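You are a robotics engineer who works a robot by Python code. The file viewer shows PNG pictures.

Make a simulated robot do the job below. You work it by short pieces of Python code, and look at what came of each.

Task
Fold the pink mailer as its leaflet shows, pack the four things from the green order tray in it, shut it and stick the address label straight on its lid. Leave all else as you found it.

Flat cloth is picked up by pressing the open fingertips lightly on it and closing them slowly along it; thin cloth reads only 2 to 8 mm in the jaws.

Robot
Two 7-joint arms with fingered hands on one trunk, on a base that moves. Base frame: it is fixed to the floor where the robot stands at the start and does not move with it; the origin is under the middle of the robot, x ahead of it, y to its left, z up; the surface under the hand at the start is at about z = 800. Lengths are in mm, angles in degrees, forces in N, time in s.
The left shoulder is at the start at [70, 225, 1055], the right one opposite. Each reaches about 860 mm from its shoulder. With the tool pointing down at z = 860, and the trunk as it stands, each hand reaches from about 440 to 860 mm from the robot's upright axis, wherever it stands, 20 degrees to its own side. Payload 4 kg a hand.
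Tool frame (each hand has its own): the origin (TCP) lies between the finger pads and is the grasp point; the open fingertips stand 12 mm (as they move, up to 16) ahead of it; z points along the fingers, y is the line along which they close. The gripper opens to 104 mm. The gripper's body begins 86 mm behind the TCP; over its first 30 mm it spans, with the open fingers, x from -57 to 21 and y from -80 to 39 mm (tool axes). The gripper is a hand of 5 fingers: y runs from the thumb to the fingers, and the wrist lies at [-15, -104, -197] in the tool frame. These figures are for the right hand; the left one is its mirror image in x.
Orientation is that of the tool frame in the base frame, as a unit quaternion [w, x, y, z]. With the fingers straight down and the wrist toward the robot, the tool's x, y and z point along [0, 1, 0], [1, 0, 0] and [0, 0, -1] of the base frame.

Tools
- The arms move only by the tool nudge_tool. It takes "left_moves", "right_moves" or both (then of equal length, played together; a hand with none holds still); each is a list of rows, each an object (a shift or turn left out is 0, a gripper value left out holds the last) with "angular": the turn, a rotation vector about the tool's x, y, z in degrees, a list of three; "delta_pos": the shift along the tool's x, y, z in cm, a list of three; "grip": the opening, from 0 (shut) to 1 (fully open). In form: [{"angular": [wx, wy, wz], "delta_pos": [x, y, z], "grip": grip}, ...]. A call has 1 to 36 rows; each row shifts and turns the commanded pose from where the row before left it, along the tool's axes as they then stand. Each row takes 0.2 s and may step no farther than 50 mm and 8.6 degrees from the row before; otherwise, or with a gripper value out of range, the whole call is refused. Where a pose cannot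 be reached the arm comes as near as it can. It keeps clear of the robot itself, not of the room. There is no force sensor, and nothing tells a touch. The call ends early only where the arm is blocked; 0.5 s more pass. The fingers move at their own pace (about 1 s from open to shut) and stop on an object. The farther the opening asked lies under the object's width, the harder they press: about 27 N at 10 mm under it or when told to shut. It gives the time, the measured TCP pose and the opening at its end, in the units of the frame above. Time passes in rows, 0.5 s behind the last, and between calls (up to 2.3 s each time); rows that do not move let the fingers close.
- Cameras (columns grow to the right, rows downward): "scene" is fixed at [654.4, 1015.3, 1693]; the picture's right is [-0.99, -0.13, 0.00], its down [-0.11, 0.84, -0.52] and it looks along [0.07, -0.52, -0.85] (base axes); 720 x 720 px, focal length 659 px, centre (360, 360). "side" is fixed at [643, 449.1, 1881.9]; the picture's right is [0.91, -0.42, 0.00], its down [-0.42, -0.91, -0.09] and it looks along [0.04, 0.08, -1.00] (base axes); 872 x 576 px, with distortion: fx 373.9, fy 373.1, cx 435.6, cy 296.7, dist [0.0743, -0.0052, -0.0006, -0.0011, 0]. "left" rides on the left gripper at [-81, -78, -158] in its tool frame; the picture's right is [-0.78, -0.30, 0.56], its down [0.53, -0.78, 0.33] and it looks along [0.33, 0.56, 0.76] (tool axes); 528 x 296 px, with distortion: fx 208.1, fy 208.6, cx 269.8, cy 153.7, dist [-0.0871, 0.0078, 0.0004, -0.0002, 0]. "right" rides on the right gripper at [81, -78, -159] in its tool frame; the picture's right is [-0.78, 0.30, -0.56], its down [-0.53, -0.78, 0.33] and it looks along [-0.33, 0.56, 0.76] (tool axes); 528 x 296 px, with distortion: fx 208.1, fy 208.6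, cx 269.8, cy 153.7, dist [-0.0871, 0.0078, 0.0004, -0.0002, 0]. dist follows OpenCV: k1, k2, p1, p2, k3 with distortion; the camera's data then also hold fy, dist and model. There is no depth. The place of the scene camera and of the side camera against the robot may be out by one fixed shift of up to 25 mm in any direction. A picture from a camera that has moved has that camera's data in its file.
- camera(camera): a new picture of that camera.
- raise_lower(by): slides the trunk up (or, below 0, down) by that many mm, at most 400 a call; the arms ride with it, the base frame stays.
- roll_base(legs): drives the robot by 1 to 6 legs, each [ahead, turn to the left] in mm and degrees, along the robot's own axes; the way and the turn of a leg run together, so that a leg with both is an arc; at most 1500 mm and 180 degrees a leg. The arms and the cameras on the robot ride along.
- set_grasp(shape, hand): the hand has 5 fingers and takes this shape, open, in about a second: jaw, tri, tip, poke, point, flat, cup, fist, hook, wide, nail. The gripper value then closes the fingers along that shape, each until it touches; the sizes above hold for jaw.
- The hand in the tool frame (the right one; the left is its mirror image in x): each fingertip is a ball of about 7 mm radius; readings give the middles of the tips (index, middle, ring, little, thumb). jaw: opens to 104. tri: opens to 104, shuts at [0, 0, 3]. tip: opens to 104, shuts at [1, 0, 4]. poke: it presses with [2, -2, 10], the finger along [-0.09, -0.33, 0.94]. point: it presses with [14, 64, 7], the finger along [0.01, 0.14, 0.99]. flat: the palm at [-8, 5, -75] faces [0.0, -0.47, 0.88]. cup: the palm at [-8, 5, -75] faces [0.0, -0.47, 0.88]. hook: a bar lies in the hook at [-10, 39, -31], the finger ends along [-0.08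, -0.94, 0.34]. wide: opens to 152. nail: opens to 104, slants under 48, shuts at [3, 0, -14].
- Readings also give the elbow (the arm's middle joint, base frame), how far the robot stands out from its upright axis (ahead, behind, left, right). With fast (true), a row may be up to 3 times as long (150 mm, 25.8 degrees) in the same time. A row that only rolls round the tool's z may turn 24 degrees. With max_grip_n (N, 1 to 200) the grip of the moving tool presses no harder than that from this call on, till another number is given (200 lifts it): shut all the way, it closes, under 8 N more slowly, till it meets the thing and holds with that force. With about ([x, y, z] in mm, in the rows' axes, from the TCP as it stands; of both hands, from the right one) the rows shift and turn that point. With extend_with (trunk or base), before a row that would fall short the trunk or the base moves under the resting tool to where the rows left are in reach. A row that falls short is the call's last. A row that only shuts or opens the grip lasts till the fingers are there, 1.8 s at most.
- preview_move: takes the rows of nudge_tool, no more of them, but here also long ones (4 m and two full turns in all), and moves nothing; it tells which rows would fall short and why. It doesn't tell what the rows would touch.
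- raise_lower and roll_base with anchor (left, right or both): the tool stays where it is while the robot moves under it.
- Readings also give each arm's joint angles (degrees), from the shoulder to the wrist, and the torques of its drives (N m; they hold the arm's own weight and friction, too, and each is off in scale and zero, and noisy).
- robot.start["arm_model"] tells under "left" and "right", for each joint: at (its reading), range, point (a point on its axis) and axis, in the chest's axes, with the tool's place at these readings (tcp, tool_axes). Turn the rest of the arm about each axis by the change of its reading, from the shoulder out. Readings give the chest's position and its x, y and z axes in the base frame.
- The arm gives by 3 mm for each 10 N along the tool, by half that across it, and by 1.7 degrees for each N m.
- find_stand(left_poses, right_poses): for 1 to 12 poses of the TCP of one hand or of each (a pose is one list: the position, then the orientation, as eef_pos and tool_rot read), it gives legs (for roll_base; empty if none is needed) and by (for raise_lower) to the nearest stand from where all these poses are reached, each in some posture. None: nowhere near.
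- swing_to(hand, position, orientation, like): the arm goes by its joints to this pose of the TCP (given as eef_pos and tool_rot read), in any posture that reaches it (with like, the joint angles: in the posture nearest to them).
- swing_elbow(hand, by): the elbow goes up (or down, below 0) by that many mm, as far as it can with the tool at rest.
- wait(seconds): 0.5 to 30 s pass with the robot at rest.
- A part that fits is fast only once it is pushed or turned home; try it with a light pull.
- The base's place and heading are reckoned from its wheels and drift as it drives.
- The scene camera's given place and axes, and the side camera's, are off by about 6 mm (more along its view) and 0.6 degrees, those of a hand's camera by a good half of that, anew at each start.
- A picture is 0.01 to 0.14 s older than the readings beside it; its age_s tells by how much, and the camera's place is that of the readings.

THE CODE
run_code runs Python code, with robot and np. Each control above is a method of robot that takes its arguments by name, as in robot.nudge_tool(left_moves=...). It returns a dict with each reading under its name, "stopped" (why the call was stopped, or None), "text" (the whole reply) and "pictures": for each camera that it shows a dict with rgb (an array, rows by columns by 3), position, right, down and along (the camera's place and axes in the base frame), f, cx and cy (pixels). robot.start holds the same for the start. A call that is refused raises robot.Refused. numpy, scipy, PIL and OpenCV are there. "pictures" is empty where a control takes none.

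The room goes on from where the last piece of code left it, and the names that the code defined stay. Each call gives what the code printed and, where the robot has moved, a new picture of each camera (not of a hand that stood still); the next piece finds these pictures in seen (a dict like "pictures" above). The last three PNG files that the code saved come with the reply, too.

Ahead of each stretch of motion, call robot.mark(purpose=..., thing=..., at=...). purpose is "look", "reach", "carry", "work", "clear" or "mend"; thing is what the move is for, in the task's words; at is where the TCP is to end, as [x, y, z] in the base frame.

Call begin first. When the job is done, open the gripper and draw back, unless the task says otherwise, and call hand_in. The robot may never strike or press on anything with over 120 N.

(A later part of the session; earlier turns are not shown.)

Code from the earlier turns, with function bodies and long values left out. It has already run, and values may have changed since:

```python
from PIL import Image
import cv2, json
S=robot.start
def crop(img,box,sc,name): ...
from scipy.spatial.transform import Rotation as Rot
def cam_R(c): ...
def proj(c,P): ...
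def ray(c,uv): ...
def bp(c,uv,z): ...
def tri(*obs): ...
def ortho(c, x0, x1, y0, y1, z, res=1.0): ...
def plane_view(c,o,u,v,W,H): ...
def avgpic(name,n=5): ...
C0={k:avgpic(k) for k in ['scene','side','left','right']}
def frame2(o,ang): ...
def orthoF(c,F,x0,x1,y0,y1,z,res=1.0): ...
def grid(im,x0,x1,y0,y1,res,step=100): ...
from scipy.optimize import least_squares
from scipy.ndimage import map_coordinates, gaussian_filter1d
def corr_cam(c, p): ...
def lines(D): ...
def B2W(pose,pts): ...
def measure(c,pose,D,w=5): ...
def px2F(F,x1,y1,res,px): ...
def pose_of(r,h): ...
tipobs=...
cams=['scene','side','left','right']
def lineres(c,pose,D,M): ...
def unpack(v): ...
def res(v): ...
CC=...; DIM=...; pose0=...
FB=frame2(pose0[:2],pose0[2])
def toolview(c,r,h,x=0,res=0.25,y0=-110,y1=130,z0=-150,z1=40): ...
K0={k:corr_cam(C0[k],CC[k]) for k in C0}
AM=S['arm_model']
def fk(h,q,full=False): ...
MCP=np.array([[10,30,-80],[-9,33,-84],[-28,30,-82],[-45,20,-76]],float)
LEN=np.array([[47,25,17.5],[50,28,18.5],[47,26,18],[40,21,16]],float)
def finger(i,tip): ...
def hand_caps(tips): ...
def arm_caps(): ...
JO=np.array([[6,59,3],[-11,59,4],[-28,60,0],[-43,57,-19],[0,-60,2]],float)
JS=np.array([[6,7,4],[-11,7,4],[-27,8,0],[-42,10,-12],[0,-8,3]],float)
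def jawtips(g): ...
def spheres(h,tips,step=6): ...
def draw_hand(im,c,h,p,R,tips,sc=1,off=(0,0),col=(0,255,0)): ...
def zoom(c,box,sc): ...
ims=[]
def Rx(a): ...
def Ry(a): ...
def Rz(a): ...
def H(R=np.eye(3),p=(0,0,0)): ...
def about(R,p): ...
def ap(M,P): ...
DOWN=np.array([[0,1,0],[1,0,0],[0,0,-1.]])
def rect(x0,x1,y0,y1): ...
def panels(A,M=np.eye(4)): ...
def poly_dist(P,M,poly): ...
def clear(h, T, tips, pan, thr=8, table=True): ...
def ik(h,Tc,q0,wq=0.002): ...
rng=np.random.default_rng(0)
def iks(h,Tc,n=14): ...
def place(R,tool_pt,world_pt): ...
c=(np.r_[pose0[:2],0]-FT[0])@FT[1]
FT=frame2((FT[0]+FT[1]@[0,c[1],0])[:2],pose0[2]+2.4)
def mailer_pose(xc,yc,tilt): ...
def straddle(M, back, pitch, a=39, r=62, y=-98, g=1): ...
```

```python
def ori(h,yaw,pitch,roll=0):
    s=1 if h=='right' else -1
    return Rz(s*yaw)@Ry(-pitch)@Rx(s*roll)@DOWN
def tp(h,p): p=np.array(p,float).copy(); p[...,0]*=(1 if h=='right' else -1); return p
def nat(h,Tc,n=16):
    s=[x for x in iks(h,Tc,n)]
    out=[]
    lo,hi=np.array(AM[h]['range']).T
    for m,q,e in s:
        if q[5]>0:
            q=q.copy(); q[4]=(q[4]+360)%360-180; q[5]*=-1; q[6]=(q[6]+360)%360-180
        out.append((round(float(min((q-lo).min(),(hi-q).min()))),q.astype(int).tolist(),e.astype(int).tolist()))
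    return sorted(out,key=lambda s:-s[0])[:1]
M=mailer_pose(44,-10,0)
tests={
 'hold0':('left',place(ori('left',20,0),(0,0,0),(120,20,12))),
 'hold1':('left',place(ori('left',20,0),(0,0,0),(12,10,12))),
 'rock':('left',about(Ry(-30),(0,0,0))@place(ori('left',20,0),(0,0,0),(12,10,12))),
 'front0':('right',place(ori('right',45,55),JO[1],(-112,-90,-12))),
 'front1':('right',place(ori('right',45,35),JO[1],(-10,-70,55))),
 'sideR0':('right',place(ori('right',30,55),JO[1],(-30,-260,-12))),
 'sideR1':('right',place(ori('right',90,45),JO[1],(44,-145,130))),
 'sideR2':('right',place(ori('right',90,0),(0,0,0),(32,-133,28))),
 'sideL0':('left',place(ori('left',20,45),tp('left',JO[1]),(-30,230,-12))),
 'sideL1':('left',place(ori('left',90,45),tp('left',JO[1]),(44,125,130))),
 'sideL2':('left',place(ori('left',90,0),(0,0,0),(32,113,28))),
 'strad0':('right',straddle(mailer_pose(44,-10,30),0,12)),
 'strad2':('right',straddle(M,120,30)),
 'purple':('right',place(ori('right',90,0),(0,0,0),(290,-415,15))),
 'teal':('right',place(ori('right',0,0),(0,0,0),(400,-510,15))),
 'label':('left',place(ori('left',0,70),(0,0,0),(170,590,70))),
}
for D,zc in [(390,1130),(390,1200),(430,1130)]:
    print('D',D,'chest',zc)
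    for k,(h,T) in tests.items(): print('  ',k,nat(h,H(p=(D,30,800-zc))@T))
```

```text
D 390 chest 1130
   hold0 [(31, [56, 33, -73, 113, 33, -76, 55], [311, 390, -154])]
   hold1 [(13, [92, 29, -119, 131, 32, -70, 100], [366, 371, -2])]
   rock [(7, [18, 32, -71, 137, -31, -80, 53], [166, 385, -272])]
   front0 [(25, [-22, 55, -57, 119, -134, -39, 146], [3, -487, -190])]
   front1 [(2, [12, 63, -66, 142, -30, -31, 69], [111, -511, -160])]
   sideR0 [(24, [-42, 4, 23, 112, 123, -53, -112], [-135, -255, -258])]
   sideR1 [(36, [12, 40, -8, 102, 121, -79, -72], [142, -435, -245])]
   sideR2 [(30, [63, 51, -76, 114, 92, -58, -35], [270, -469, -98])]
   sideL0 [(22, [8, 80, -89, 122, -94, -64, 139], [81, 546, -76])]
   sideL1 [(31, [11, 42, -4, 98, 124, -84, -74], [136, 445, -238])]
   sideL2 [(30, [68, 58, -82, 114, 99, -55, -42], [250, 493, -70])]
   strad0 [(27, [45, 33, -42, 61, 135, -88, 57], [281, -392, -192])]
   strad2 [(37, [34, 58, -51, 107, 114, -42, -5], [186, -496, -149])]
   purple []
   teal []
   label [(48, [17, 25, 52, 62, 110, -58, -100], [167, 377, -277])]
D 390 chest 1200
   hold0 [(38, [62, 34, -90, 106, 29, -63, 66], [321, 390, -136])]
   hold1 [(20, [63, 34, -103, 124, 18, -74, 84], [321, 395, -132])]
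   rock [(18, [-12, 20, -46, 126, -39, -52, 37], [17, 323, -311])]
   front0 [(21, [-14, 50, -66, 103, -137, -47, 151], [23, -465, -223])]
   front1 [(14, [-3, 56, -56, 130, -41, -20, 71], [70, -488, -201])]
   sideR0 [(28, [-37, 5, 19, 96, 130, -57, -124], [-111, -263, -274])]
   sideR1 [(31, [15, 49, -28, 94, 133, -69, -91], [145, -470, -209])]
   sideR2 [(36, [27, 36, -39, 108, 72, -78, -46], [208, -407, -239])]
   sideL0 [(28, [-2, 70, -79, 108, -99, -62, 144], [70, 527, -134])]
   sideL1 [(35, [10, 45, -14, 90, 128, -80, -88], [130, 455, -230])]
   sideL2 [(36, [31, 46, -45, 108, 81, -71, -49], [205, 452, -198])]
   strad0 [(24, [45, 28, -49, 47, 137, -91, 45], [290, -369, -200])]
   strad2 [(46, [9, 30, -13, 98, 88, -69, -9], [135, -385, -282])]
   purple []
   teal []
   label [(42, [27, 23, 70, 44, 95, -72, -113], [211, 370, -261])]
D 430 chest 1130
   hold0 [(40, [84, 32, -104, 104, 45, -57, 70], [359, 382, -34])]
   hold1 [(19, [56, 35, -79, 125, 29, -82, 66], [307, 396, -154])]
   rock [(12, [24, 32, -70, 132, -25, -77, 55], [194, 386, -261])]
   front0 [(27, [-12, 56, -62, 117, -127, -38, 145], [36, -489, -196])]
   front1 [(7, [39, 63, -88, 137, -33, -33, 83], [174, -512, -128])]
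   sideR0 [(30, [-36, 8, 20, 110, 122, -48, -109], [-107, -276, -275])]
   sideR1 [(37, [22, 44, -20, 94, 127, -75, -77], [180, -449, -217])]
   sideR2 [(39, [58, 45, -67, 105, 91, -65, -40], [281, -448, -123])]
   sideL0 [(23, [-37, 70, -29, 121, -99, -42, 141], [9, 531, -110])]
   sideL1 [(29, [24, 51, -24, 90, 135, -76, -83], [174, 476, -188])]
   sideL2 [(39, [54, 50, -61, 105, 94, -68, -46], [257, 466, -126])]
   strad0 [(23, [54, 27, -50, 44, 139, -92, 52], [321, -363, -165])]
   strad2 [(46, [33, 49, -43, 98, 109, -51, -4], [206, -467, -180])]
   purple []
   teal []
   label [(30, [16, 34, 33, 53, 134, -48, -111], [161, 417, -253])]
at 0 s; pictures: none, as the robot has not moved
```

```python
from scipy.spatial.transform import Slerp
from scipy.interpolate import PchipInterpolator
inv=np.linalg.inv
def Tof(r,h): p,R=pose_of(r,h); return H(R,p)
def quat(R): q=Rot.from_matrix(R).as_quat(); return [float(q[3]),float(q[0]),float(q[1]),float(q[2])]
LAST=S; CMD={h:Tof(S,h) for h in('left','right')}; GR={'left':1.0,'right':1.0}; LOG=[]
def upd(r,reset=()):
    global LAST; LAST=r
    for h in reset: CMD[h]=Tof(r,h)
    LOG.append(({k:v for k,v in r.items() if k not in('pictures','text')},{h:CMD[h].copy() for h in CMD}))
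    if r['stopped']: print('STOPPED',r['stopped'])
    return r
def rows(T0,Ts,gs=None):
    out=[];T=T0
    for i,Tn in enumerate(Ts):
        D=inv(T)@Tn; row={'delta_pos':[float(x) for x in D[:3,3]/10],'angular':[float(x) for x in np.degrees(Rot.from_matrix(D[:3,:3]).as_rotvec())]}
        if gs is not None and gs[i] is not None: row['grip']=float(np.clip(gs[i],0,1))
        out.append(row);T=Tn
    return out
def path(Ts,v=35,w=7.5,n=None,ease=True,pt=(0,0,0)):
    # smooth path through poses; pt: tool point that follows the curve
    P=np.array([ap(T,pt) for T in Ts]); Rr=Rot.from_matrix([T[:3,:3] for T in Ts])
    seg=[max(np.linalg.norm(P[i+1]-P[i])/v,np.degrees((Rr[i].inv()*Rr[i+1]).magnitude())/w,1e-3) for i in range(len(Ts)-1)]
    s=np.r_[0,np.cumsum(seg)]; f=PchipInterpolator(s,P) if len(Ts)>2 else (lambda u:P[0]+np.outer(u/s[-1],P[1]-P[0])); sl=Slerp(s,Rr)
    m=n or int(np.ceil(s[-1]+(1.2 if ease else 0)))
    while True:
        wts=np.ones(m)
        if ease and m>2: wts[0]=0.5; wts[-1]=0.4
        u=np.minimum(np.cumsum(wts)/wts.sum()*s[-1],s[-1])
        out=[place(R,pt,p) for R,p in zip(sl(u).as_matrix(),f(u))]
        rr=rows(Ts[0],out)
        if max(np.linalg.norm(x['delta_pos']) for x in rr)<4.95 and max(np.linalg.norm(x['angular']) for x in rr)<8.55: return out
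        if n: print('path: n too small'); n=None
        m+=1
def pad(a,n): return None if a is None else list(a)+[a[-1]]*(n-len(a))
def mk(L,R,gl,gr):
    n=max(len(x) for x in(L,R) if x is not None); kw={}
    for h,Ts,g in(('left',L,gl),('right',R,gr)):
        if Ts is None: continue
        if g is not None and np.isscalar(g): g=[g]
        kw[h+'_moves']=rows(CMD[h],pad(Ts,n),pad(g,n))
    return kw,n
def prev(L=None,R=None):
    kw,n=mk(L,R,None,None); print(n,'rows:',robot.preview_move(**kw)['text'])
def go(L=None,R=None,gl=None,gr=None,**extra):
    kw,n=mk(L,R,gl,gr); r=robot.nudge_tool(**kw,**extra)
    for h,Ts,g in(('left',L,gl),('right',R,gr)):
        if Ts is not None: CMD[h]=Ts[-1].copy()
        if g is not None: GR[h]=g if np.isscalar(g) else g[-1]
    upd(r)
    if 'short' in r['text'] or r['stopped']: print(r['text'][:900])
    return r
def status(r=None):
    r=r or LAST
    for h in('left','right'):
        T=Tof(r,h); print(h,'pos',T[:3,3],'err',(T[:3,3]-CMD[h][:3,3]).round(1),'rot err',np.degrees(Rot.from_matrix(T[:3,:3]@CMD[h][:3,:3].T).as_rotvec()).round(1),'w',r[h+'_gripper_width'],'q',r[h+'_joint angles'],'elbow',r[h+'_elbow'])
    print('chest',r['chest position'],'robot',r['robot x, y, heading'],'t',r['time'])
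Tr=H(ori('right',35,10),(470,-290,1090))
print(nat('right',H(p=(0,0,-1180))@Tr))
robot.mark(purpose='reach',thing='pink mailer',at=[470,-290,1090])
upd(robot.raise_lower(by=125),('left','right')); status()
q=nat('right',H(p=(0,0,-1180))@Tr)[0][1]
r=upd(robot.swing_to(hand='right',position=[470,-290,1090],orientation=quat(Tr[:3,:3]),like=[45,45,-60,110,50,-60,20])); print(r['text'])
CMD['right']=Tr; status()
```

```text
[(22, [-25, 98, 38, 122, 101, -50, 3], [109, -550, 46])]
left pos [ 429.9  426.5 1109. ] err [0. 0. 0.] rot err [0. 0. 0.] w 103.3 q [14.1, 75.0, 22.0, 119.7, 77.3, -95.5, 23.3] elbow [107.3, 544.4, 1110.4]
right pos [ 601.3  -11.1 1109.5] err [0. 0. 0.] rot err [0. 0. 0.] w 103.1 q [93.2, 16.5, -72.1, 88.5, -122.6, 95.3, -114.7] elbow [393.7, -297.7, 1203.6]
chest [0.3, -0.5, 1181.8] robot [-1.5, -1.9, 0.1] t 2.1
time: 7.5
left_eef_pos: [429.3, 425.0, 1110.3]
left_tool_rot: [0.0, 0.707, 0.707, 0.0]
left_gripper_width: 103.3
left_shape: jaw
left_fingertips: [[-5.9, 57.8, 3.0], [11.5, 58.7, 3.9], [27.7, 59.9, -0.1], [43.1, 57.1, -18.0], [0.3, -58.7, 1.7]]
left_joint angles: [15.1, 75.9, 21.3, 119.4, 78.0, -95.4, 23.7]
left_joint torques: [10.26, 16.33, 7.29, 0.51, -0.67, 0.75, -0.13]
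left_elbow: [106.9, 546.9, 1110.2]
right_eef_pos: [470.3, -290.2, 1090.6]
right_tool_rot: [0.039, 0.458, 0.885, 0.078]
right_gripper_width: 103.5
right_shape: jaw
right_fingertips: [[6.3, 58.3, 3.1], [-10.8, 59.7, 3.9], [-28.1, 61.2, -0.9], [-42.4, 56.3, -19.2], [-1.2, -59.2, 1.6]]
right_joint angles: [56.1, 81.5, -35.8, 121.8, 93.8, -63.2, 4.3]
right_joint torques: [9.44, 5.86, 7.01, -1.36, -0.29, 1.04, 0.23]
right_elbow: [130.7, -551.2, 1157.5]
trunk travel left (down, up): [-675.0, 265.0]
robot x, y, heading: [-1.5, -1.9, 0.1]
stands out: [549.0, 270.0, 619.0, 622.0]
chest position: [-0.2, 0.6, 1178.7]
chest axes: [[1.0, 0.0, -0.0002], [0.0, 1.0, 0.0], [0.0002, 0.0, 1.0]]
left pos [ 429.3  425.  1110.3] err [-0.6 -1.5  1.3] rot err [-0.1 -0.1  0. ] w 103.3 q [15.1, 75.9, 21.3, 119.4, 78.0, -95.4, 23.7] elbow [106.9, 546.9, 1110.2]
right pos [ 470.3 -290.2 1090.6] err [ 0.3 -0.2  0.6] rot err [0.1 0.1 0.3] w 103.5 q [56.1, 81.5, -35.8, 121.8, 93.8, -63.2, 4.3] elbow [130.7, -551.2, 1157.5]
chest [-0.2, 0.6, 1178.7] robot [-1.5, -1.9, 0.1] t 7.5
at 8 s; pictures: scene, right, left, side
```

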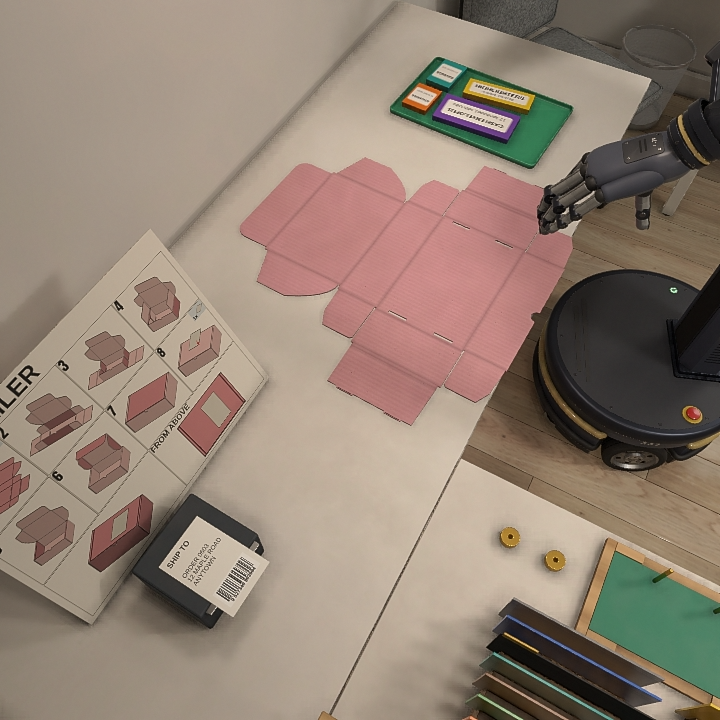

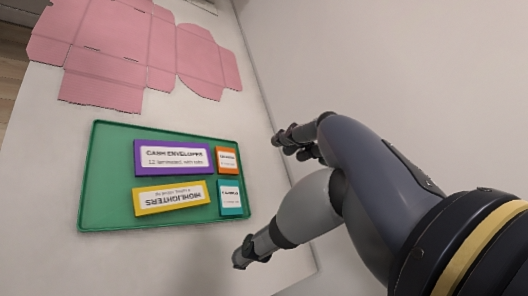

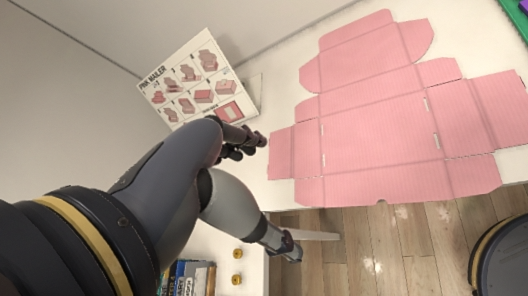

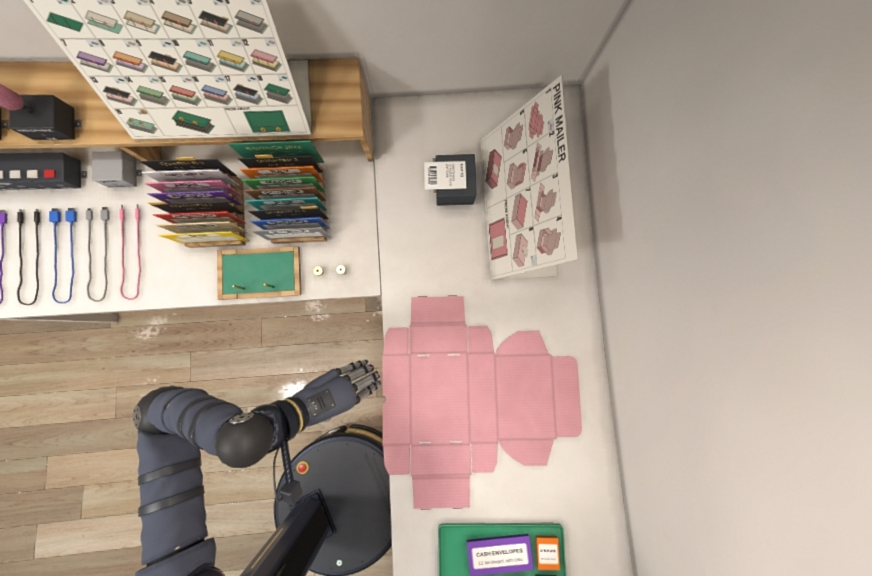

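```python
C1={k:avgpic(k,3) for k in cams}; S1=LAST
CMD['left']=H(DOWN,(429.2,425.9,1110.0))
Tl=H(ori('left',20,0),(490,110,1080))
robot.mark(purpose='reach',thing='pink mailer',at=[490,110,1080])
go(L=path([CMD['left'],Tl],v=40)); status()
C2={k:avgpic(k,3) for k in cams}; S2=LAST
tgt=FT[0]+FT[1]@[-420,-30,0]; hd=np.degrees(np.arctan2(FT[1][1,0],FT[1][0,0]))
d=tgt[:2]; a1=np.degrees(np.arctan2(d[1],d[0])); legs=[[0,float(a1)],[float(np.linalg.norm(d)),0],[0,float(hd-a1)]]
print(legs,tgt,hd,LAST['stands out'])
robot.mark(purpose='reach',thing='pink mailer',at=[float(x) for x in (tgt+Rz(hd)@[490,110,1080])])
r=upd(robot.roll_base(legs=legs),('left','right')); print(r['text'])
```

```text
left pos [ 489.3  111.  1081.5] err [-0.7  1.   1.5] rot err [-0.1  0.1  0. ] w 103.7 q [71.4, 36.7, -47.9, 121.5, 60.8, -101.3, 47.5] elbow [332.0, 408.4, 1105.5]
right pos [ 470.4 -289.9 1090.5] err [0.4 0.1 0.5] rot err [ 0.1 -0.   0.3] w 103.5 q [52.6, 80.9, -32.1, 121.9, 93.1, -63.7, 4.3] elbow [131.6, -548.5, 1154.3]
chest [-0.1, 1.4, 1181.1] robot [-1.5, -1.9, 0.1] t 10.3
[[0, 86.30025851867687], [475.2148637827567, 0], [0, -107.84012115261137]] [ 30.66457237 474.22447297   0.        ] -21.5398626339345 [568.0, 270.0, 488.0, 621.0]
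time: 21.5
left_eef_pos: [517.5, 396.4, 1080.5]
left_tool_rot: [-0.001, 0.915, 0.403, 0.0]
left_gripper_width: 103.7
left_shape: jaw
left_fingertips: [[-5.9, 57.8, 3.0], [11.5, 58.7, 3.9], [27.7, 59.9, -0.1], [43.1, 57.1, -18.0], [0.3, -58.7, 1.7]]
left_joint angles: [71.3, 36.8, -47.8, 121.6, 60.7, -101.1, 47.1]
left_joint torques: [19.44, 1.28, 7.58, 0.89, -0.88, 0.63, -0.1]
left_elbow: [482.3, 729.7, 1105.5]
right_eef_pos: [345.9, 32.9, 1090.7]
right_tool_rot: [0.054, 0.623, 0.777, 0.067]
right_gripper_width: 103.5
right_shape: jaw
right_fingertips: [[6.3, 58.3, 3.1], [-10.8, 59.7, 3.9], [-28.1, 61.2, -0.9], [-42.4, 56.3, -19.2], [-1.2, -59.2, 1.6]]
right_joint angles: [52.6, 80.9, -32.1, 122.1, 92.6, -63.8, 5.0]
right_joint torques: [8.53, 7.44, 7.29, -1.35, -0.13, 1.19, 0.19]
right_elbow: [-67.3, -77.9, 1154.1]
trunk travel left (down, up): [-675.0, 265.0]
robot x, y, heading: [20.1, 477.0, -22.1]
stands out: [568.0, 270.0, 488.0, 622.0]
chest position: [21.4, 479.4, 1180.9]
chest axes: [[0.9256, -0.3786, -0.0002], [0.3786, 0.9256, -0.0001], [0.0003, 0.0, 1.0]]
at 22 s; pictures: scene, right, left, side
```

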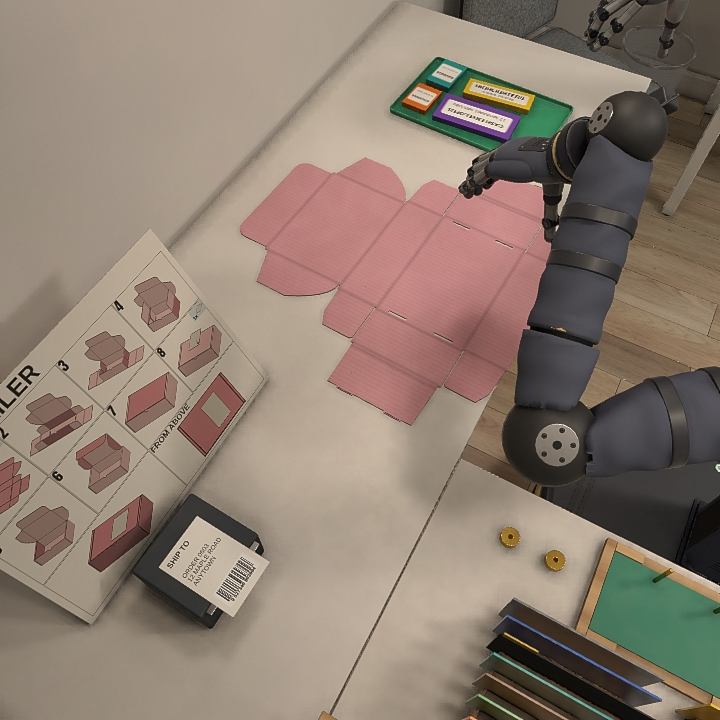

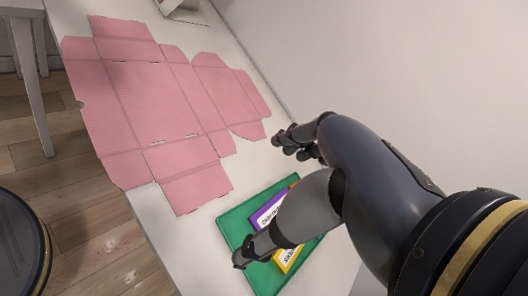

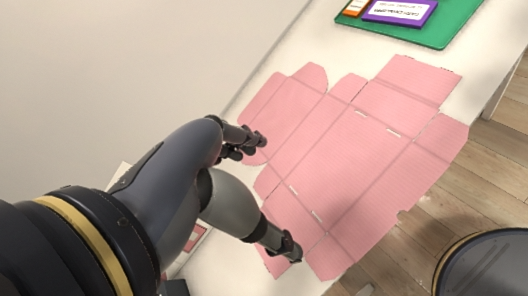

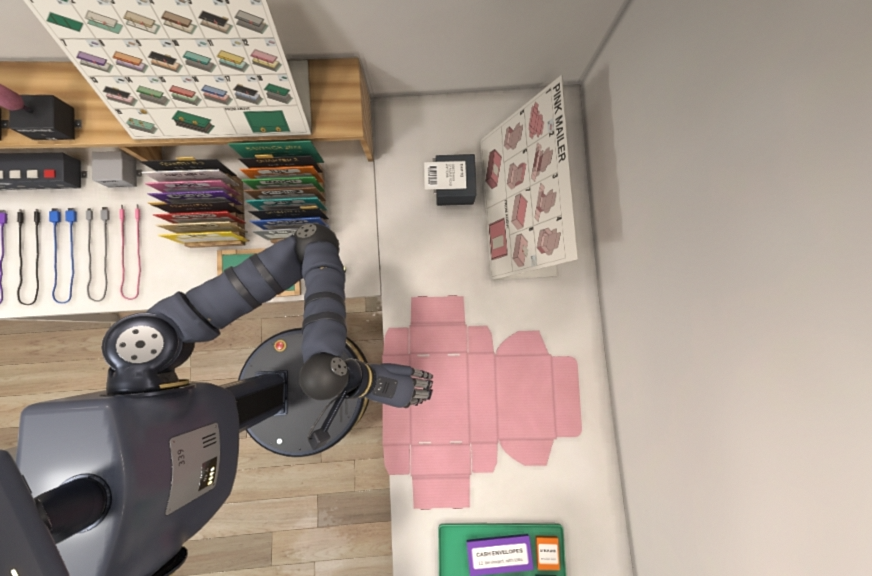

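```python
C3={k:avgpic(k,3) for k in cams}; S3=LAST
def xf_cam(c,M):
    d=dict(c); d['position']=ap(M,c['position'])
    for k in('right','down','along'): d[k]=M[:3,:3]@c[k]
    return d
def drift(p): return H(np.eye(3),(p[0],p[1],0))@about(Rz(p[2]),(20,477,0))   # odometry -> world
views=[('scene',C1,0),('side',C1,0),('left',C0,0),('right',C0,0),('left',C1,0),('right',C1,0),('left',C2,0),('left',C3,1),('right',C3,1)]
dk=['xc','xl','xt','xe','ys','yi','ye','yee','yl','yd','yt']
def unpack(v):
    n=len(dk); D=dict(DIM); D.update(zip(dk,v[4:4+n])); o=4+n
    return v[:4],D,{k:v[o+6*i:o+6+6*i] for i,k in enumerate(cams)},v[o+24:o+27],v[o+27:].reshape(-1,6)
def vcam(i,cc,dr,nz):
    k,C,m=views[i]; c=corr_cam(C[k],cc[k]+nz[i]); return xf_cam(c,drift(dr)) if m else c
def res(v):
    pose,D,cc,dr,nz=unpack(v); r=[(nz/[.7,.7,.7,.1,.1,.1]).ravel(),dr/[30,30,3]]
    for i in range(len(views)): r.append(lineres(vcam(i,cc,dr,nz),pose,D,MM[i]))
    for k in cams:
        c=corr_cam(C0[k],cc[k])
        if k in('left','right'):
            r.append(cc[k]/[3,3,3,.35,.35,.35]); p,R=pose_of(S,k)
            for j,(t,o) in enumerate(tipobs[k]):
                r.append((proj(c,p+R@np.array(t))-(np.array(o)/6-0.5+[200 if k=='left' else 220,100]))/(1.0 if j<3 else 3))
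        else: r.append(cc[k]/[14,14,16,.5,.5,.5])
    return np.concatenate(r)
v0=np.r_[pose0,[DIM[k] for k in dk],np.concatenate([CC[k] for k in cams]),np.zeros(3+6*len(views))]
pose,D,cc,dr,nz=unpack(v0)
Image.fromarray(grid(orthoF(vcam(7,cc,dr,nz),FB,-200,420,-320,320,800,0.6),-200,420,-320,320,.6,100)).save('a.png')
Image.fromarray(grid(orthoF(vcam(8,cc,dr,nz),FB,-200,420,-320,320,800,0.6),-200,420,-320,320,.6,100)).save('b.png')
```

```text
at 22 s; pictures: a.png, b.png
```

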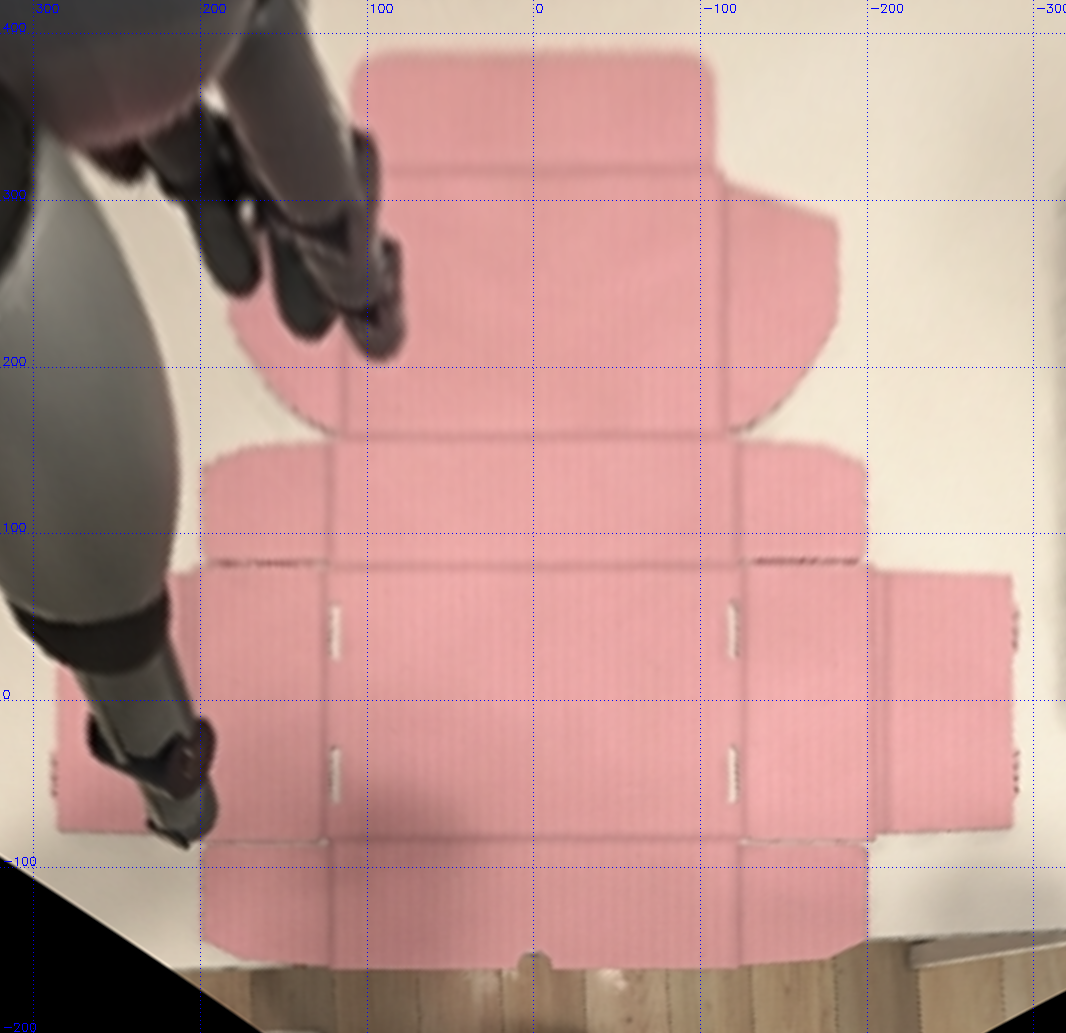

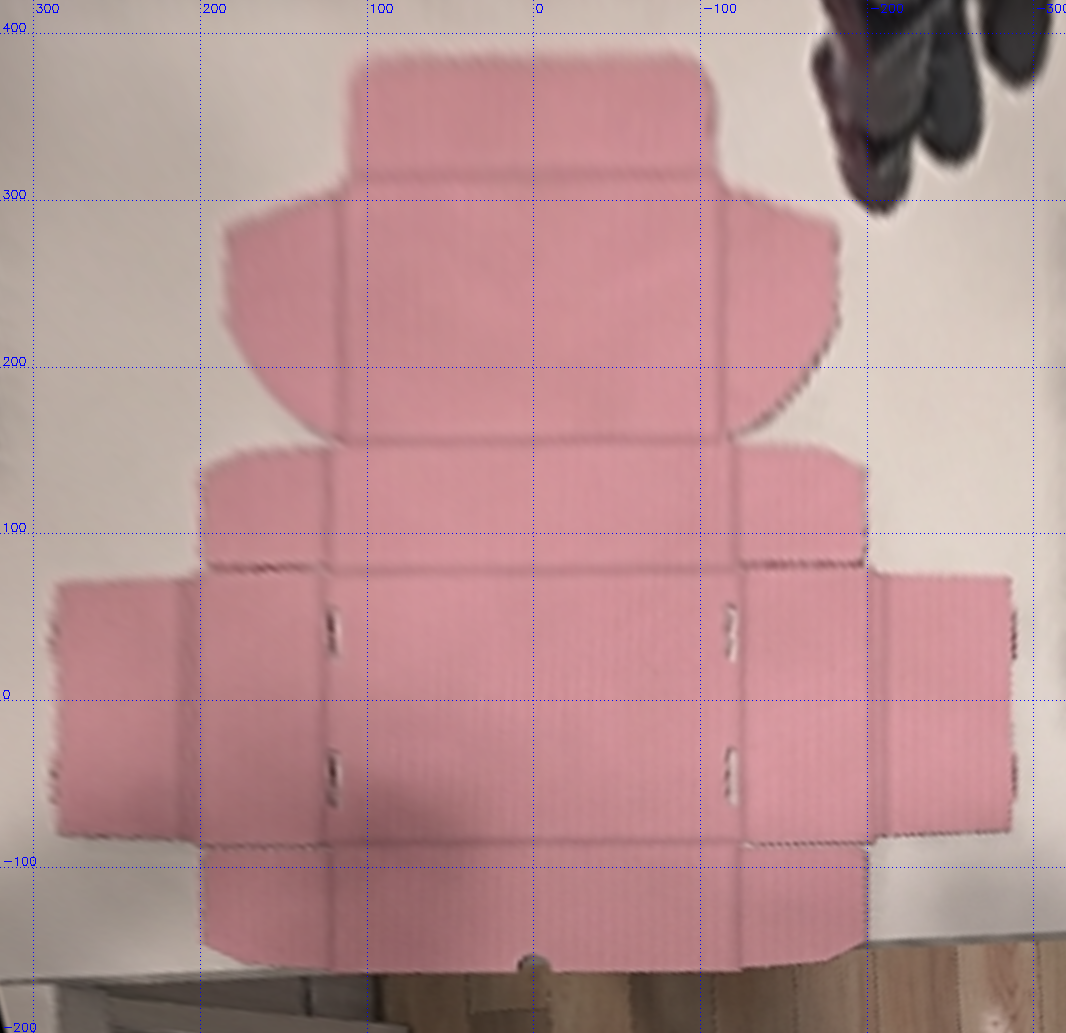

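```python
for it,w in enumerate([6,3,3]):
    pose,D,cc,dr,nz=unpack(v0)
    MM=[measure(vcam(i,cc,dr,nz),pose,D,w) for i in range(len(views))]
    sol=least_squares(res,v0,loss='soft_l1'); v0=sol.x
pose0,DIM,CC,DR,nz=unpack(v0)
sd=np.sqrt(np.diag(np.linalg.inv(sol.jac.T@sol.jac)))
print([len(m) for m in MM],pose0.round(2),sd[:4].round(2),DR.round(2)); print({k:round(float(v),1) for k,v in DIM.items()}); print({k:v.round(2).tolist() for k,v in CC.items()}); print(np.std(sol.fun)); print(nz.round(2))
FB=frame2(pose0[:2],pose0[2])
# table edge from scene
def edge_pts(c,F,ys,x0,x1,z):
    out=[]
    for y in ys:
        xs=np.arange(x0,x1,0.25); X,Y=np.meshgrid(xs,y+np.arange(-8,9,1.)); uv=proj(c,np.stack([X,Y,np.full_like(X,z)],-1)@F[1].T+F[0])
        l=map_coordinates(c['rgb'].astype(float).mean(-1),[uv[...,1],uv[...,0]],order=1).mean(0); g=np.gradient(gaussian_filter1d(l,3)); out.append((xs[np.argmax(g)],y))
    return np.array(out)
for k in('scene','side'):
    e=edge_pts(corr_cam(C1[k],CC[k]),FB,[260,240,220,-220,-260,-300,-340,-400],-175,-125,pose0[3]-1.5); print(k,e[:,0],np.polyfit(e[:,1],e[:,0],1))
```

```text
[54, 57, 38, 39, 55, 47, 28, 55, 55] [572.3  292.34 -23.94 801.18] [1.13 0.77 0.11 1.29] [ 1.88  0.62 -0.16]
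{'xf': -160.0, 'xc': 81.5, 'xl': 159.4, 'xt': 319.0, 'xe': 390.9, 'ys': 125.7, 'y1': 205.0, 'y2': 211.5, 'yi': 286.6, 'ye': 122.3, 'yee': 199.9, 'yl': 114.2, 'yd': 183.2, 'yt': 109.8}
{'scene': [6.74, 10.29, -21.31, 0.02, 0.34, -0.17], 'side': [-7.73, -12.94, 4.26, 0.35, 0.06, 0.36], 'left': [1.29, 3.48, -6.1, 0.1, 0.01, -0.08], 'right': [0.38, 1.96, 0.43, 0.12, 0.08, -0.02]}
0.5050039607148622
[[ 0.02  0.02 -0.02  0.    0.01 -0.01]
 [-0.02 -0.02  0.01  0.01  0.    0.01]
 [ 0.04  0.19  0.34  0.02  0.    0.02]
 [-0.61  0.11 -0.07  0.   -0.04 -0.04]
 [-0.08 -0.67  0.02  0.05 -0.   -0.01]
 [-0.15 -0.05  0.09  0.01 -0.01 -0.02]
 [ 0.72 -0.24  0.01 -0.01  0.05 -0.03]
 [-0.13  0.24 -0.65 -0.02 -0.02  0.01]
 [ 0.79 -0.09  0.03  0.01  0.05  0.07]]
scene [-160.5  -159.5  -158.5  -140.   -128.   -127.25 -136.25 -158.5 ] [-3.43358832e-02 -1.49496088e+02]
side [-160.75 -160.5  -158.25 -139.5  -139.   -136.5  -135.75 -131.  ] [-4.33240612e-02 -1.49488656e+02]
at 22 s; pictures: none, as the robot has not moved
```

```python
ZT=799.8
hd=pose0[2]+2.48
cB=np.r_[pose0[:2],ZT]; TW=H(Rz(hd),cB-Rz(hd)@[149.4,0,0]); TO=inv(drift(DR))@TW
def camT(c,k): return xf_cam(corr_cam(c,CC[k]),inv(TW if k in('scene','side') else TO))
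def cam(k,n=2): return camT(avgpic(k,n),k)
def cur(h): return inv(TO)@CMD[h]
def meas(h,r=None): return inv(TO)@Tof(r or LAST,h)
def tipsR(h,r=None): return tp(h,np.array((r or LAST)[h+'_fingertips']))   # as right hand
def tipsT(h,r=None): return ap(meas(h,r),(r or LAST)[h+'_fingertips'])
def O_(Ts): return None if Ts is None else [TO@T for T in Ts]
def goT(L=None,R=None,gl=None,gr=None,**k): return go(O_(L),O_(R),gl,gr,**k)
def prevT(L=None,R=None): prev(O_(L),O_(R))
def mark(p,t,T): robot.mark(purpose=p,thing=t,at=[float(round(x)) for x in (TO@T)[:3,3]])
def st():
    r=LAST
    for h in('left','right'):
        T=meas(h); c=cur(h)
        print(h,'T',T[:3,3].round(1),'err',(T[:3,3]-c[:3,3]).round(1),'rot',np.degrees(Rot.from_matrix(T[:3,:3]@c[:3,:3].T).as_rotvec()).round(1),'w',r[h+'_gripper_width'],'q',np.round(r[h+'_joint angles']).astype(int).tolist(),'elb',ap(inv(TO),r[h+'_elbow']).round())
        print('   tips',r[h+'_fingertips'],'\n   inT',tipsT(h).round(1).tolist(),'tq',r[h+'_joint torques'])
    print('t',r['time'],'chest',ap(inv(TO),r['chest position']).round(1))
MB=H(Rz(-2.48),(149.4,0,0.75))
Tpress=MB@place(ori('left',20,0),tp('left',jawtips(0.55)[4]),(-67,22,0.75+7.5))
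up=lambda T,dz:H(p=(0,0,dz))@T
sh=lambda T,d:H(p=d)@T
P_=path([cur('left'),up(Tpress,14)],v=40)
mark('reach','pink mailer',Tpress)
goT(L=P_,gl=0.55); st()
```

```text
left T [116.    9.   27.2] err [-1.2 -1.9 -0.7] rot [0.1 0.1 0.2] w 57.7 q [49, 28, -66, 102, 30, -71, 44] elb [-123.  331.  188.]
   tips [[-5.8, 35.8, 3.8], [11.0, 35.0, 4.5], [27.1, 36.5, 0.9], [42.0, 37.7, -12.3], [0.2, -36.9, 4.0]] 
   inT [[146.9, -9.9, 23.3], [152.6, 5.9, 22.6], [160.1, 20.2, 26.3], [166.8, 33.6, 39.5], [81.9, 23.2, 23.3]] tq [19.85, -0.36, 7.71, 4.55, -0.92, 0.66, -0.07]
right T [  34.4 -324.3  290.9] err [0.1 0.  0. ] rot [0. 0. 0.] w 103.5 q [53, 81, -32, 122, 93, -64, 5] elb [-311. -578.  355.]
   tips [[6.3, 58.3, 3.1], [-10.8, 59.7, 3.9], [-28.1, 61.2, -0.9], [-42.4, 56.3, -19.2], [-1.2, -59.2, 1.6]] 
   inT [[79.0, -286.8, 297.8], [89.8, -300.1, 297.3], [100.0, -314.1, 302.3], [101.3, -330.4, 319.5], [-13.2, -357.6, 279.2]] tq [8.82, 6.75, 7.23, -1.12, -0.2, 1.16, 0.22]
t 23.5 chest [-430.3  -26.4  380.6]
at 23 s; pictures: scene, left, side
```

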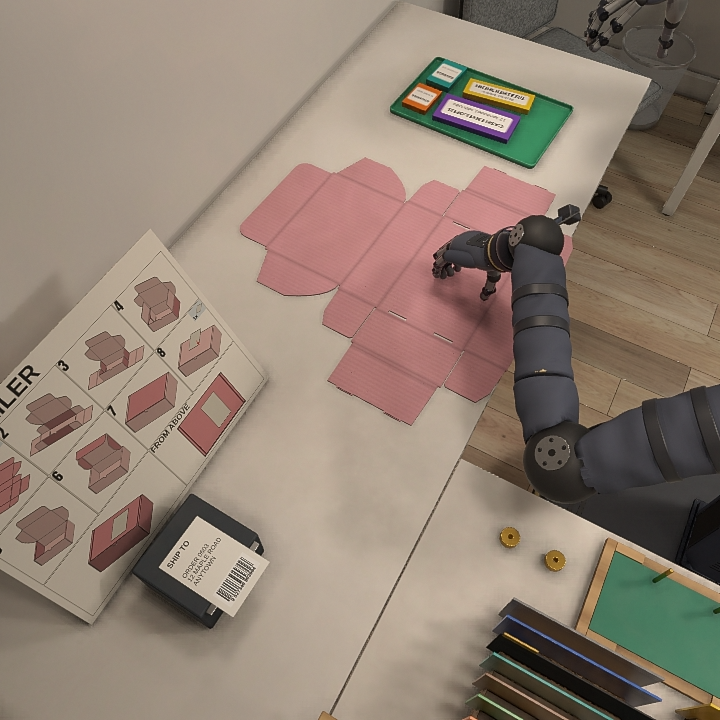

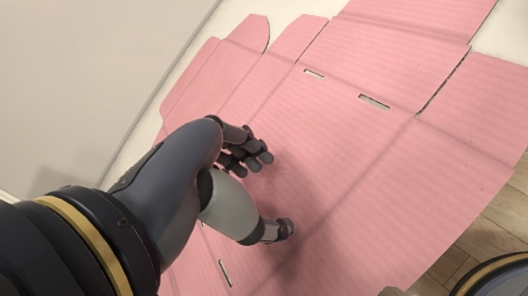

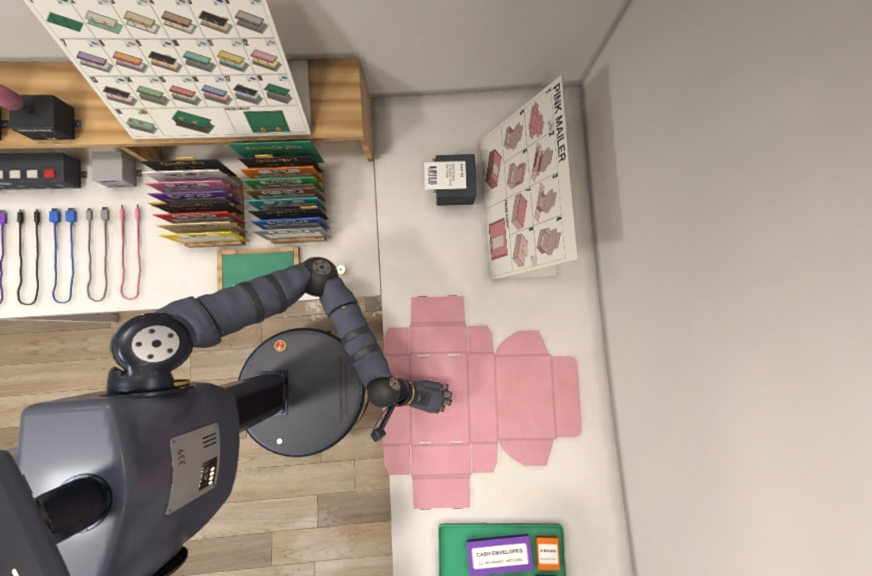

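```python
Tp=up(cur('left'),-17.5)
mark('work','pink mailer',Tp)
goT(L=path([cur('left'),Tp],v=5)); st()
```

```text
left T [117.3  10.4  15.1] err [ 0.1 -0.5  4.7] rot [-0.  -0.2  0.2] w 57.7 q [48, 28, -66, 101, 29, -69, 44] elb [-128.  330.  186.]
   tips [[-5.7, 34.6, 4.0], [11.0, 35.0, 4.5], [27.1, 36.5, 0.9], [42.0, 37.7, -12.3], [1.1, -37.4, 3.0]] 
   inT [[147.2, -8.0, 11.2], [153.9, 7.3, 10.7], [161.3, 21.6, 14.3], [168.1, 34.9, 27.5], [83.1, 25.6, 12.0]] tq [16.43, 0.19, 4.73, 3.4, -0.4, 0.32, -0.15]
right T [  34.7 -323.6  289.7] err [ 0.4  0.7 -1.2] rot [0. 0. 0.] w 103.5 q [53, 81, -32, 122, 93, -64, 5] elb [-311. -578.  355.]
   tips [[6.3, 58.3, 3.1], [-10.8, 59.7, 3.9], [-28.1, 61.2, -0.9], [-42.4, 56.3, -19.2], [-1.2, -59.2, 1.6]] 
   inT [[79.3, -286.1, 296.6], [90.1, -299.5, 296.1], [100.3, -313.5, 301.1], [101.6, -329.8, 318.3], [-12.9, -357.0, 278.0]] tq [8.73, 7.28, 7.21, -0.91, -0.21, 1.09, 0.24]
t 24.8 chest [-431.3  -26.6  380.2]
at 25 s; pictures: scene, left, side
```

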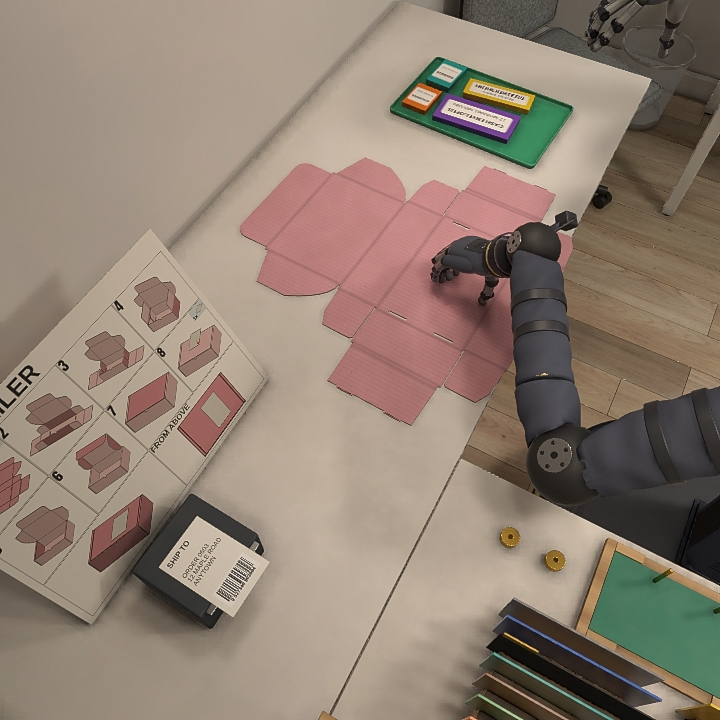

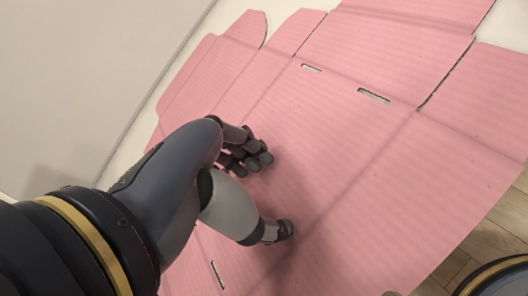

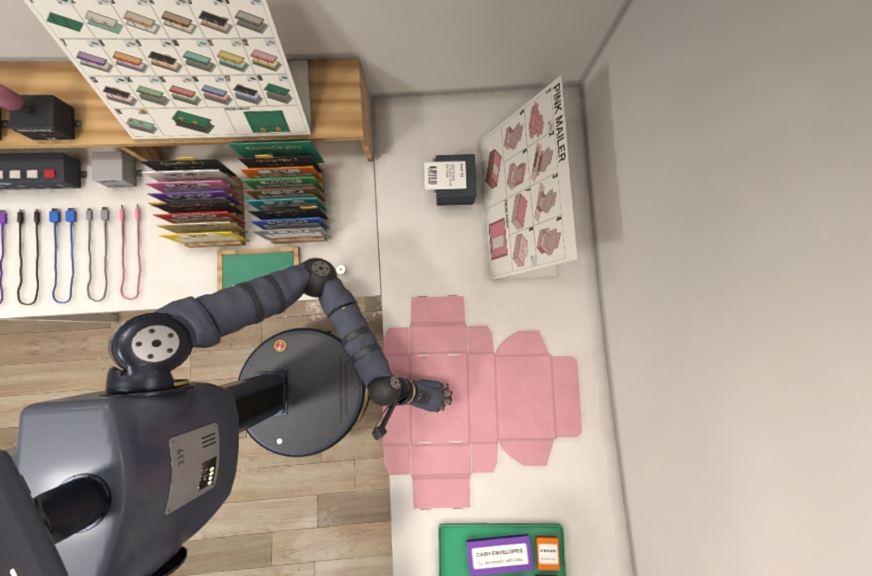

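```python
print(robot.preview_move(left_moves=[{'delta_pos':[0,0,0]}])['text'])
print(ap(CMD['left'],LAST['left_fingertips']).round(1))
MB2=H(np.eye(3),(42,-12,0.75))
Td=MB2@inv(MB)@cur('left')
drag=path([cur('left'),Td],v=14)
rock=[about(Ry(-a),(0,0,0))@Td for a in np.linspace(0,28,8)[1:]]
prevT(L=drag+rock); print(ap(TO@rock[-1],LAST['left_fingertips']).round(1))
```

```text
every row is in reach
left fingertips at the last pose, as now bent (base frame): [[565.0, 286.0, 807.0], [577.0, 298.0, 807.0], [590.0, 308.0, 811.0], [601.0, 318.0, 823.0], [518.0, 341.0, 808.0]]
[[566.  287.  806.2]
 [577.8 298.8 805.7]
 [590.  309.4 809.3]
 [601.2 319.3 822.5]
 [518.7 341.8 807.2]]
16 rows: every row is in reach
left fingertips at the last pose, as now bent (base frame): [[454.0, 316.0, 825.0], [464.0, 329.0, 828.0], [474.0, 341.0, 835.0], [479.0, 354.0, 848.0], [411.0, 366.0, 795.0]]
[[454.6 317.5 824.2]
 [465.5 329.9 826.6]
 [474.9 341.9 833.1]
 [479.2 354.8 847.7]
 [411.7 367.5 794.4]]
at 25 s; pictures: scene, side
```

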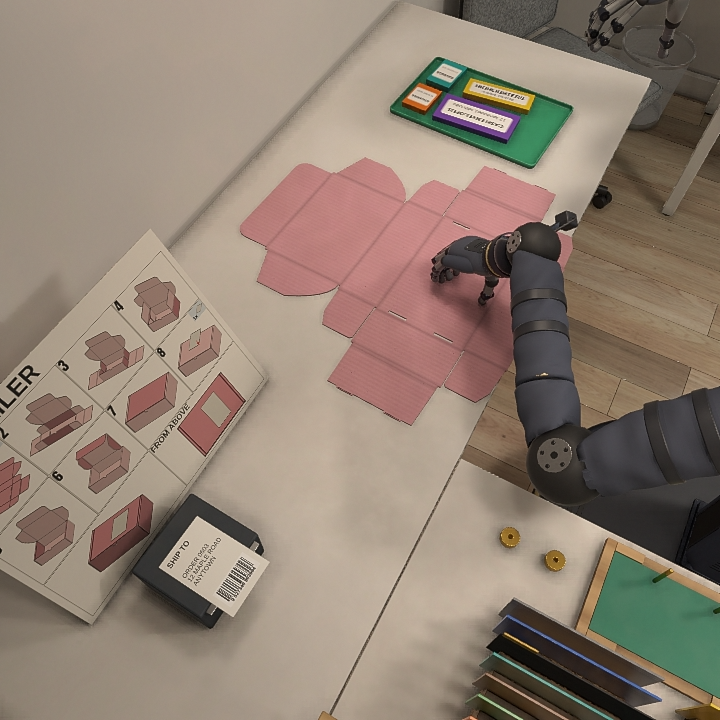

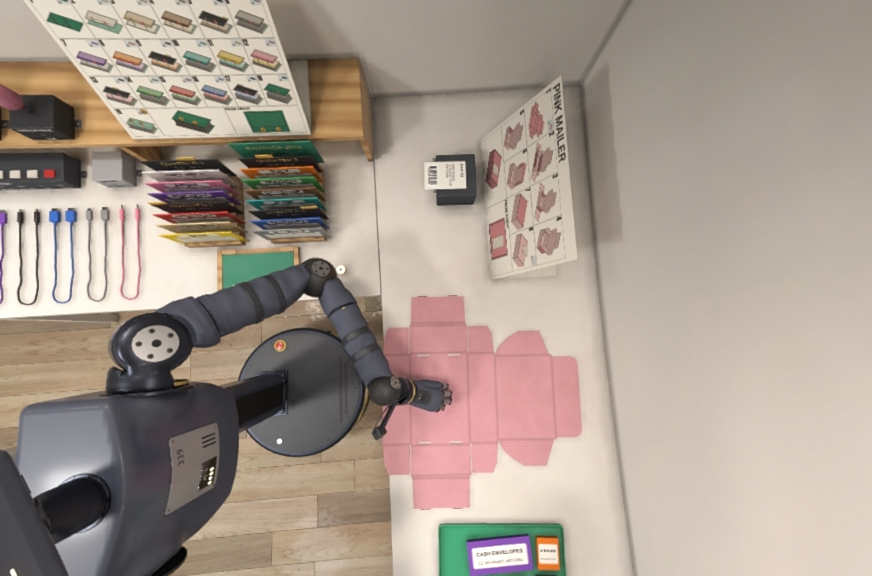

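```python
import re,ast
def sync(h,verbose=True):
    A=[];B=[]
    for d in([0,0,0],[0.033,0.033,-0.033],[0.066,0.066,-0.066]):
        t=robot.preview_move(**{h+'_moves':[{'delta_pos':d}]})['text']
        A.append(np.array(ast.literal_eval(re.search(r'\[\[.*?\]\]',t).group(0)))); B.append(ap(CMD[h],np.array(LAST[h+'_fingertips'])+10*np.array(d)))
    d=(np.concatenate(A)-np.concatenate(B)).mean(0); CMD[h][:3,3]+=d
    if verbose: print('sync',h,d.round(2))
sync('left');sync('right')
Td=MB2@inv(MB)@cur('left')
mark('work','pink mailer',Td)
goT(L=path([cur('left'),Td],v=13)); st()
def draw_mailer(im,c,pan,sc=1,off=(0,0),col=(0,255,255)):
    for k,(M,poly) in pan.items():
        v=np.array([(x,y,0) for x,y in poly],float); w=np.roll(v,-1,0)
        pts=np.concatenate([a+(b-a)*np.linspace(0,1,9)[:,None] for a,b in zip(v,w)]); W=ap(M,pts); X=(W-c['position'])@cam_R(c).T
        ok=(X[:,2]>20)&(np.hypot(X[:,0],X[:,1])<1.9*X[:,2]); uv=(proj(c,W)+0.5-off)*sc-0.5
        for i in range(len(uv)-1):
            if ok[i] and ok[i+1]: cv2.line(im,tuple(np.round(uv[i]*8).astype(int)),tuple(np.round(uv[i+1]*8).astype(int)),col,1,cv2.LINE_AA,3)
BOX={'scene':((300,60,680,440),3),'side':((300,260,580,540),4),'left':((0,0,528,296),2.5),'right':((0,0,528,296),2.5)}
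def show(k,name,pan=None,box=None,sc=None,c=None,hands=()):
    c=c or cam(k); box=box or BOX[k][0]; sc=sc or BOX[k][1]; im=zoom(c,box,sc)
    if pan: draw_mailer(im,c,pan,sc,box[:2])
    for h in hands: T=meas(h); draw_hand(im,c,h,T[:3,3],T[:3,:3],tipsR(h),sc,box[:2])
    Image.fromarray(im).save(name); return c
show('right','a.png',panels({},MB2)); show('side','b.png',panels({},MB2));
```

```text
sync left [-0.47 -1.09  1.  ]
sync right [-0.12 -0.07 -0.74]
left T [11.8 -4.2 13.8] err [ 2.4 -0.5  2.4] rot [-0.5 -0.8  0.3] w 48.4 q [40, 30, -70, 120, 17, -82, 58] elb [-159.  345.  156.]
   tips [[-6.3, 35.6, 4.2], [10.9, 33.3, 4.4], [27.1, 36.5, 0.9], [42.0, 37.7, -12.3], [-0.4, -23.2, 1.7]] 
   inT [[43.3, -22.2, 10.2], [46.9, -5.2, 9.9], [55.3, 9.0, 13.4], [61.3, 22.7, 26.6], [-10.2, 3.2, 11.7]] tq [10.95, 0.89, 2.62, 3.99, 0.45, -0.12, -0.23]
right T [  35.8 -324.1  290.3] err [1.6 0.4 0.1] rot [0. 0. 0.] w 103.5 q [53, 81, -32, 122, 93, -64, 5] elb [-311. -578.  355.]
   tips [[6.3, 58.3, 3.1], [-10.8, 59.7, 3.9], [-28.1, 61.2, -0.9], [-42.4, 56.3, -19.2], [-1.2, -59.2, 1.6]] 
   inT [[80.4, -286.5, 297.2], [91.2, -299.9, 296.7], [101.4, -313.9, 301.7], [102.7, -330.2, 318.9], [-11.7, -357.4, 278.6]] tq [8.85, 7.18, 7.27, -0.94, -0.22, 1.15, 0.24]
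t 27.3 chest [-430.7  -26.9  380. ]
at 27 s; pictures: scene, left, side, a.png, b.png
```

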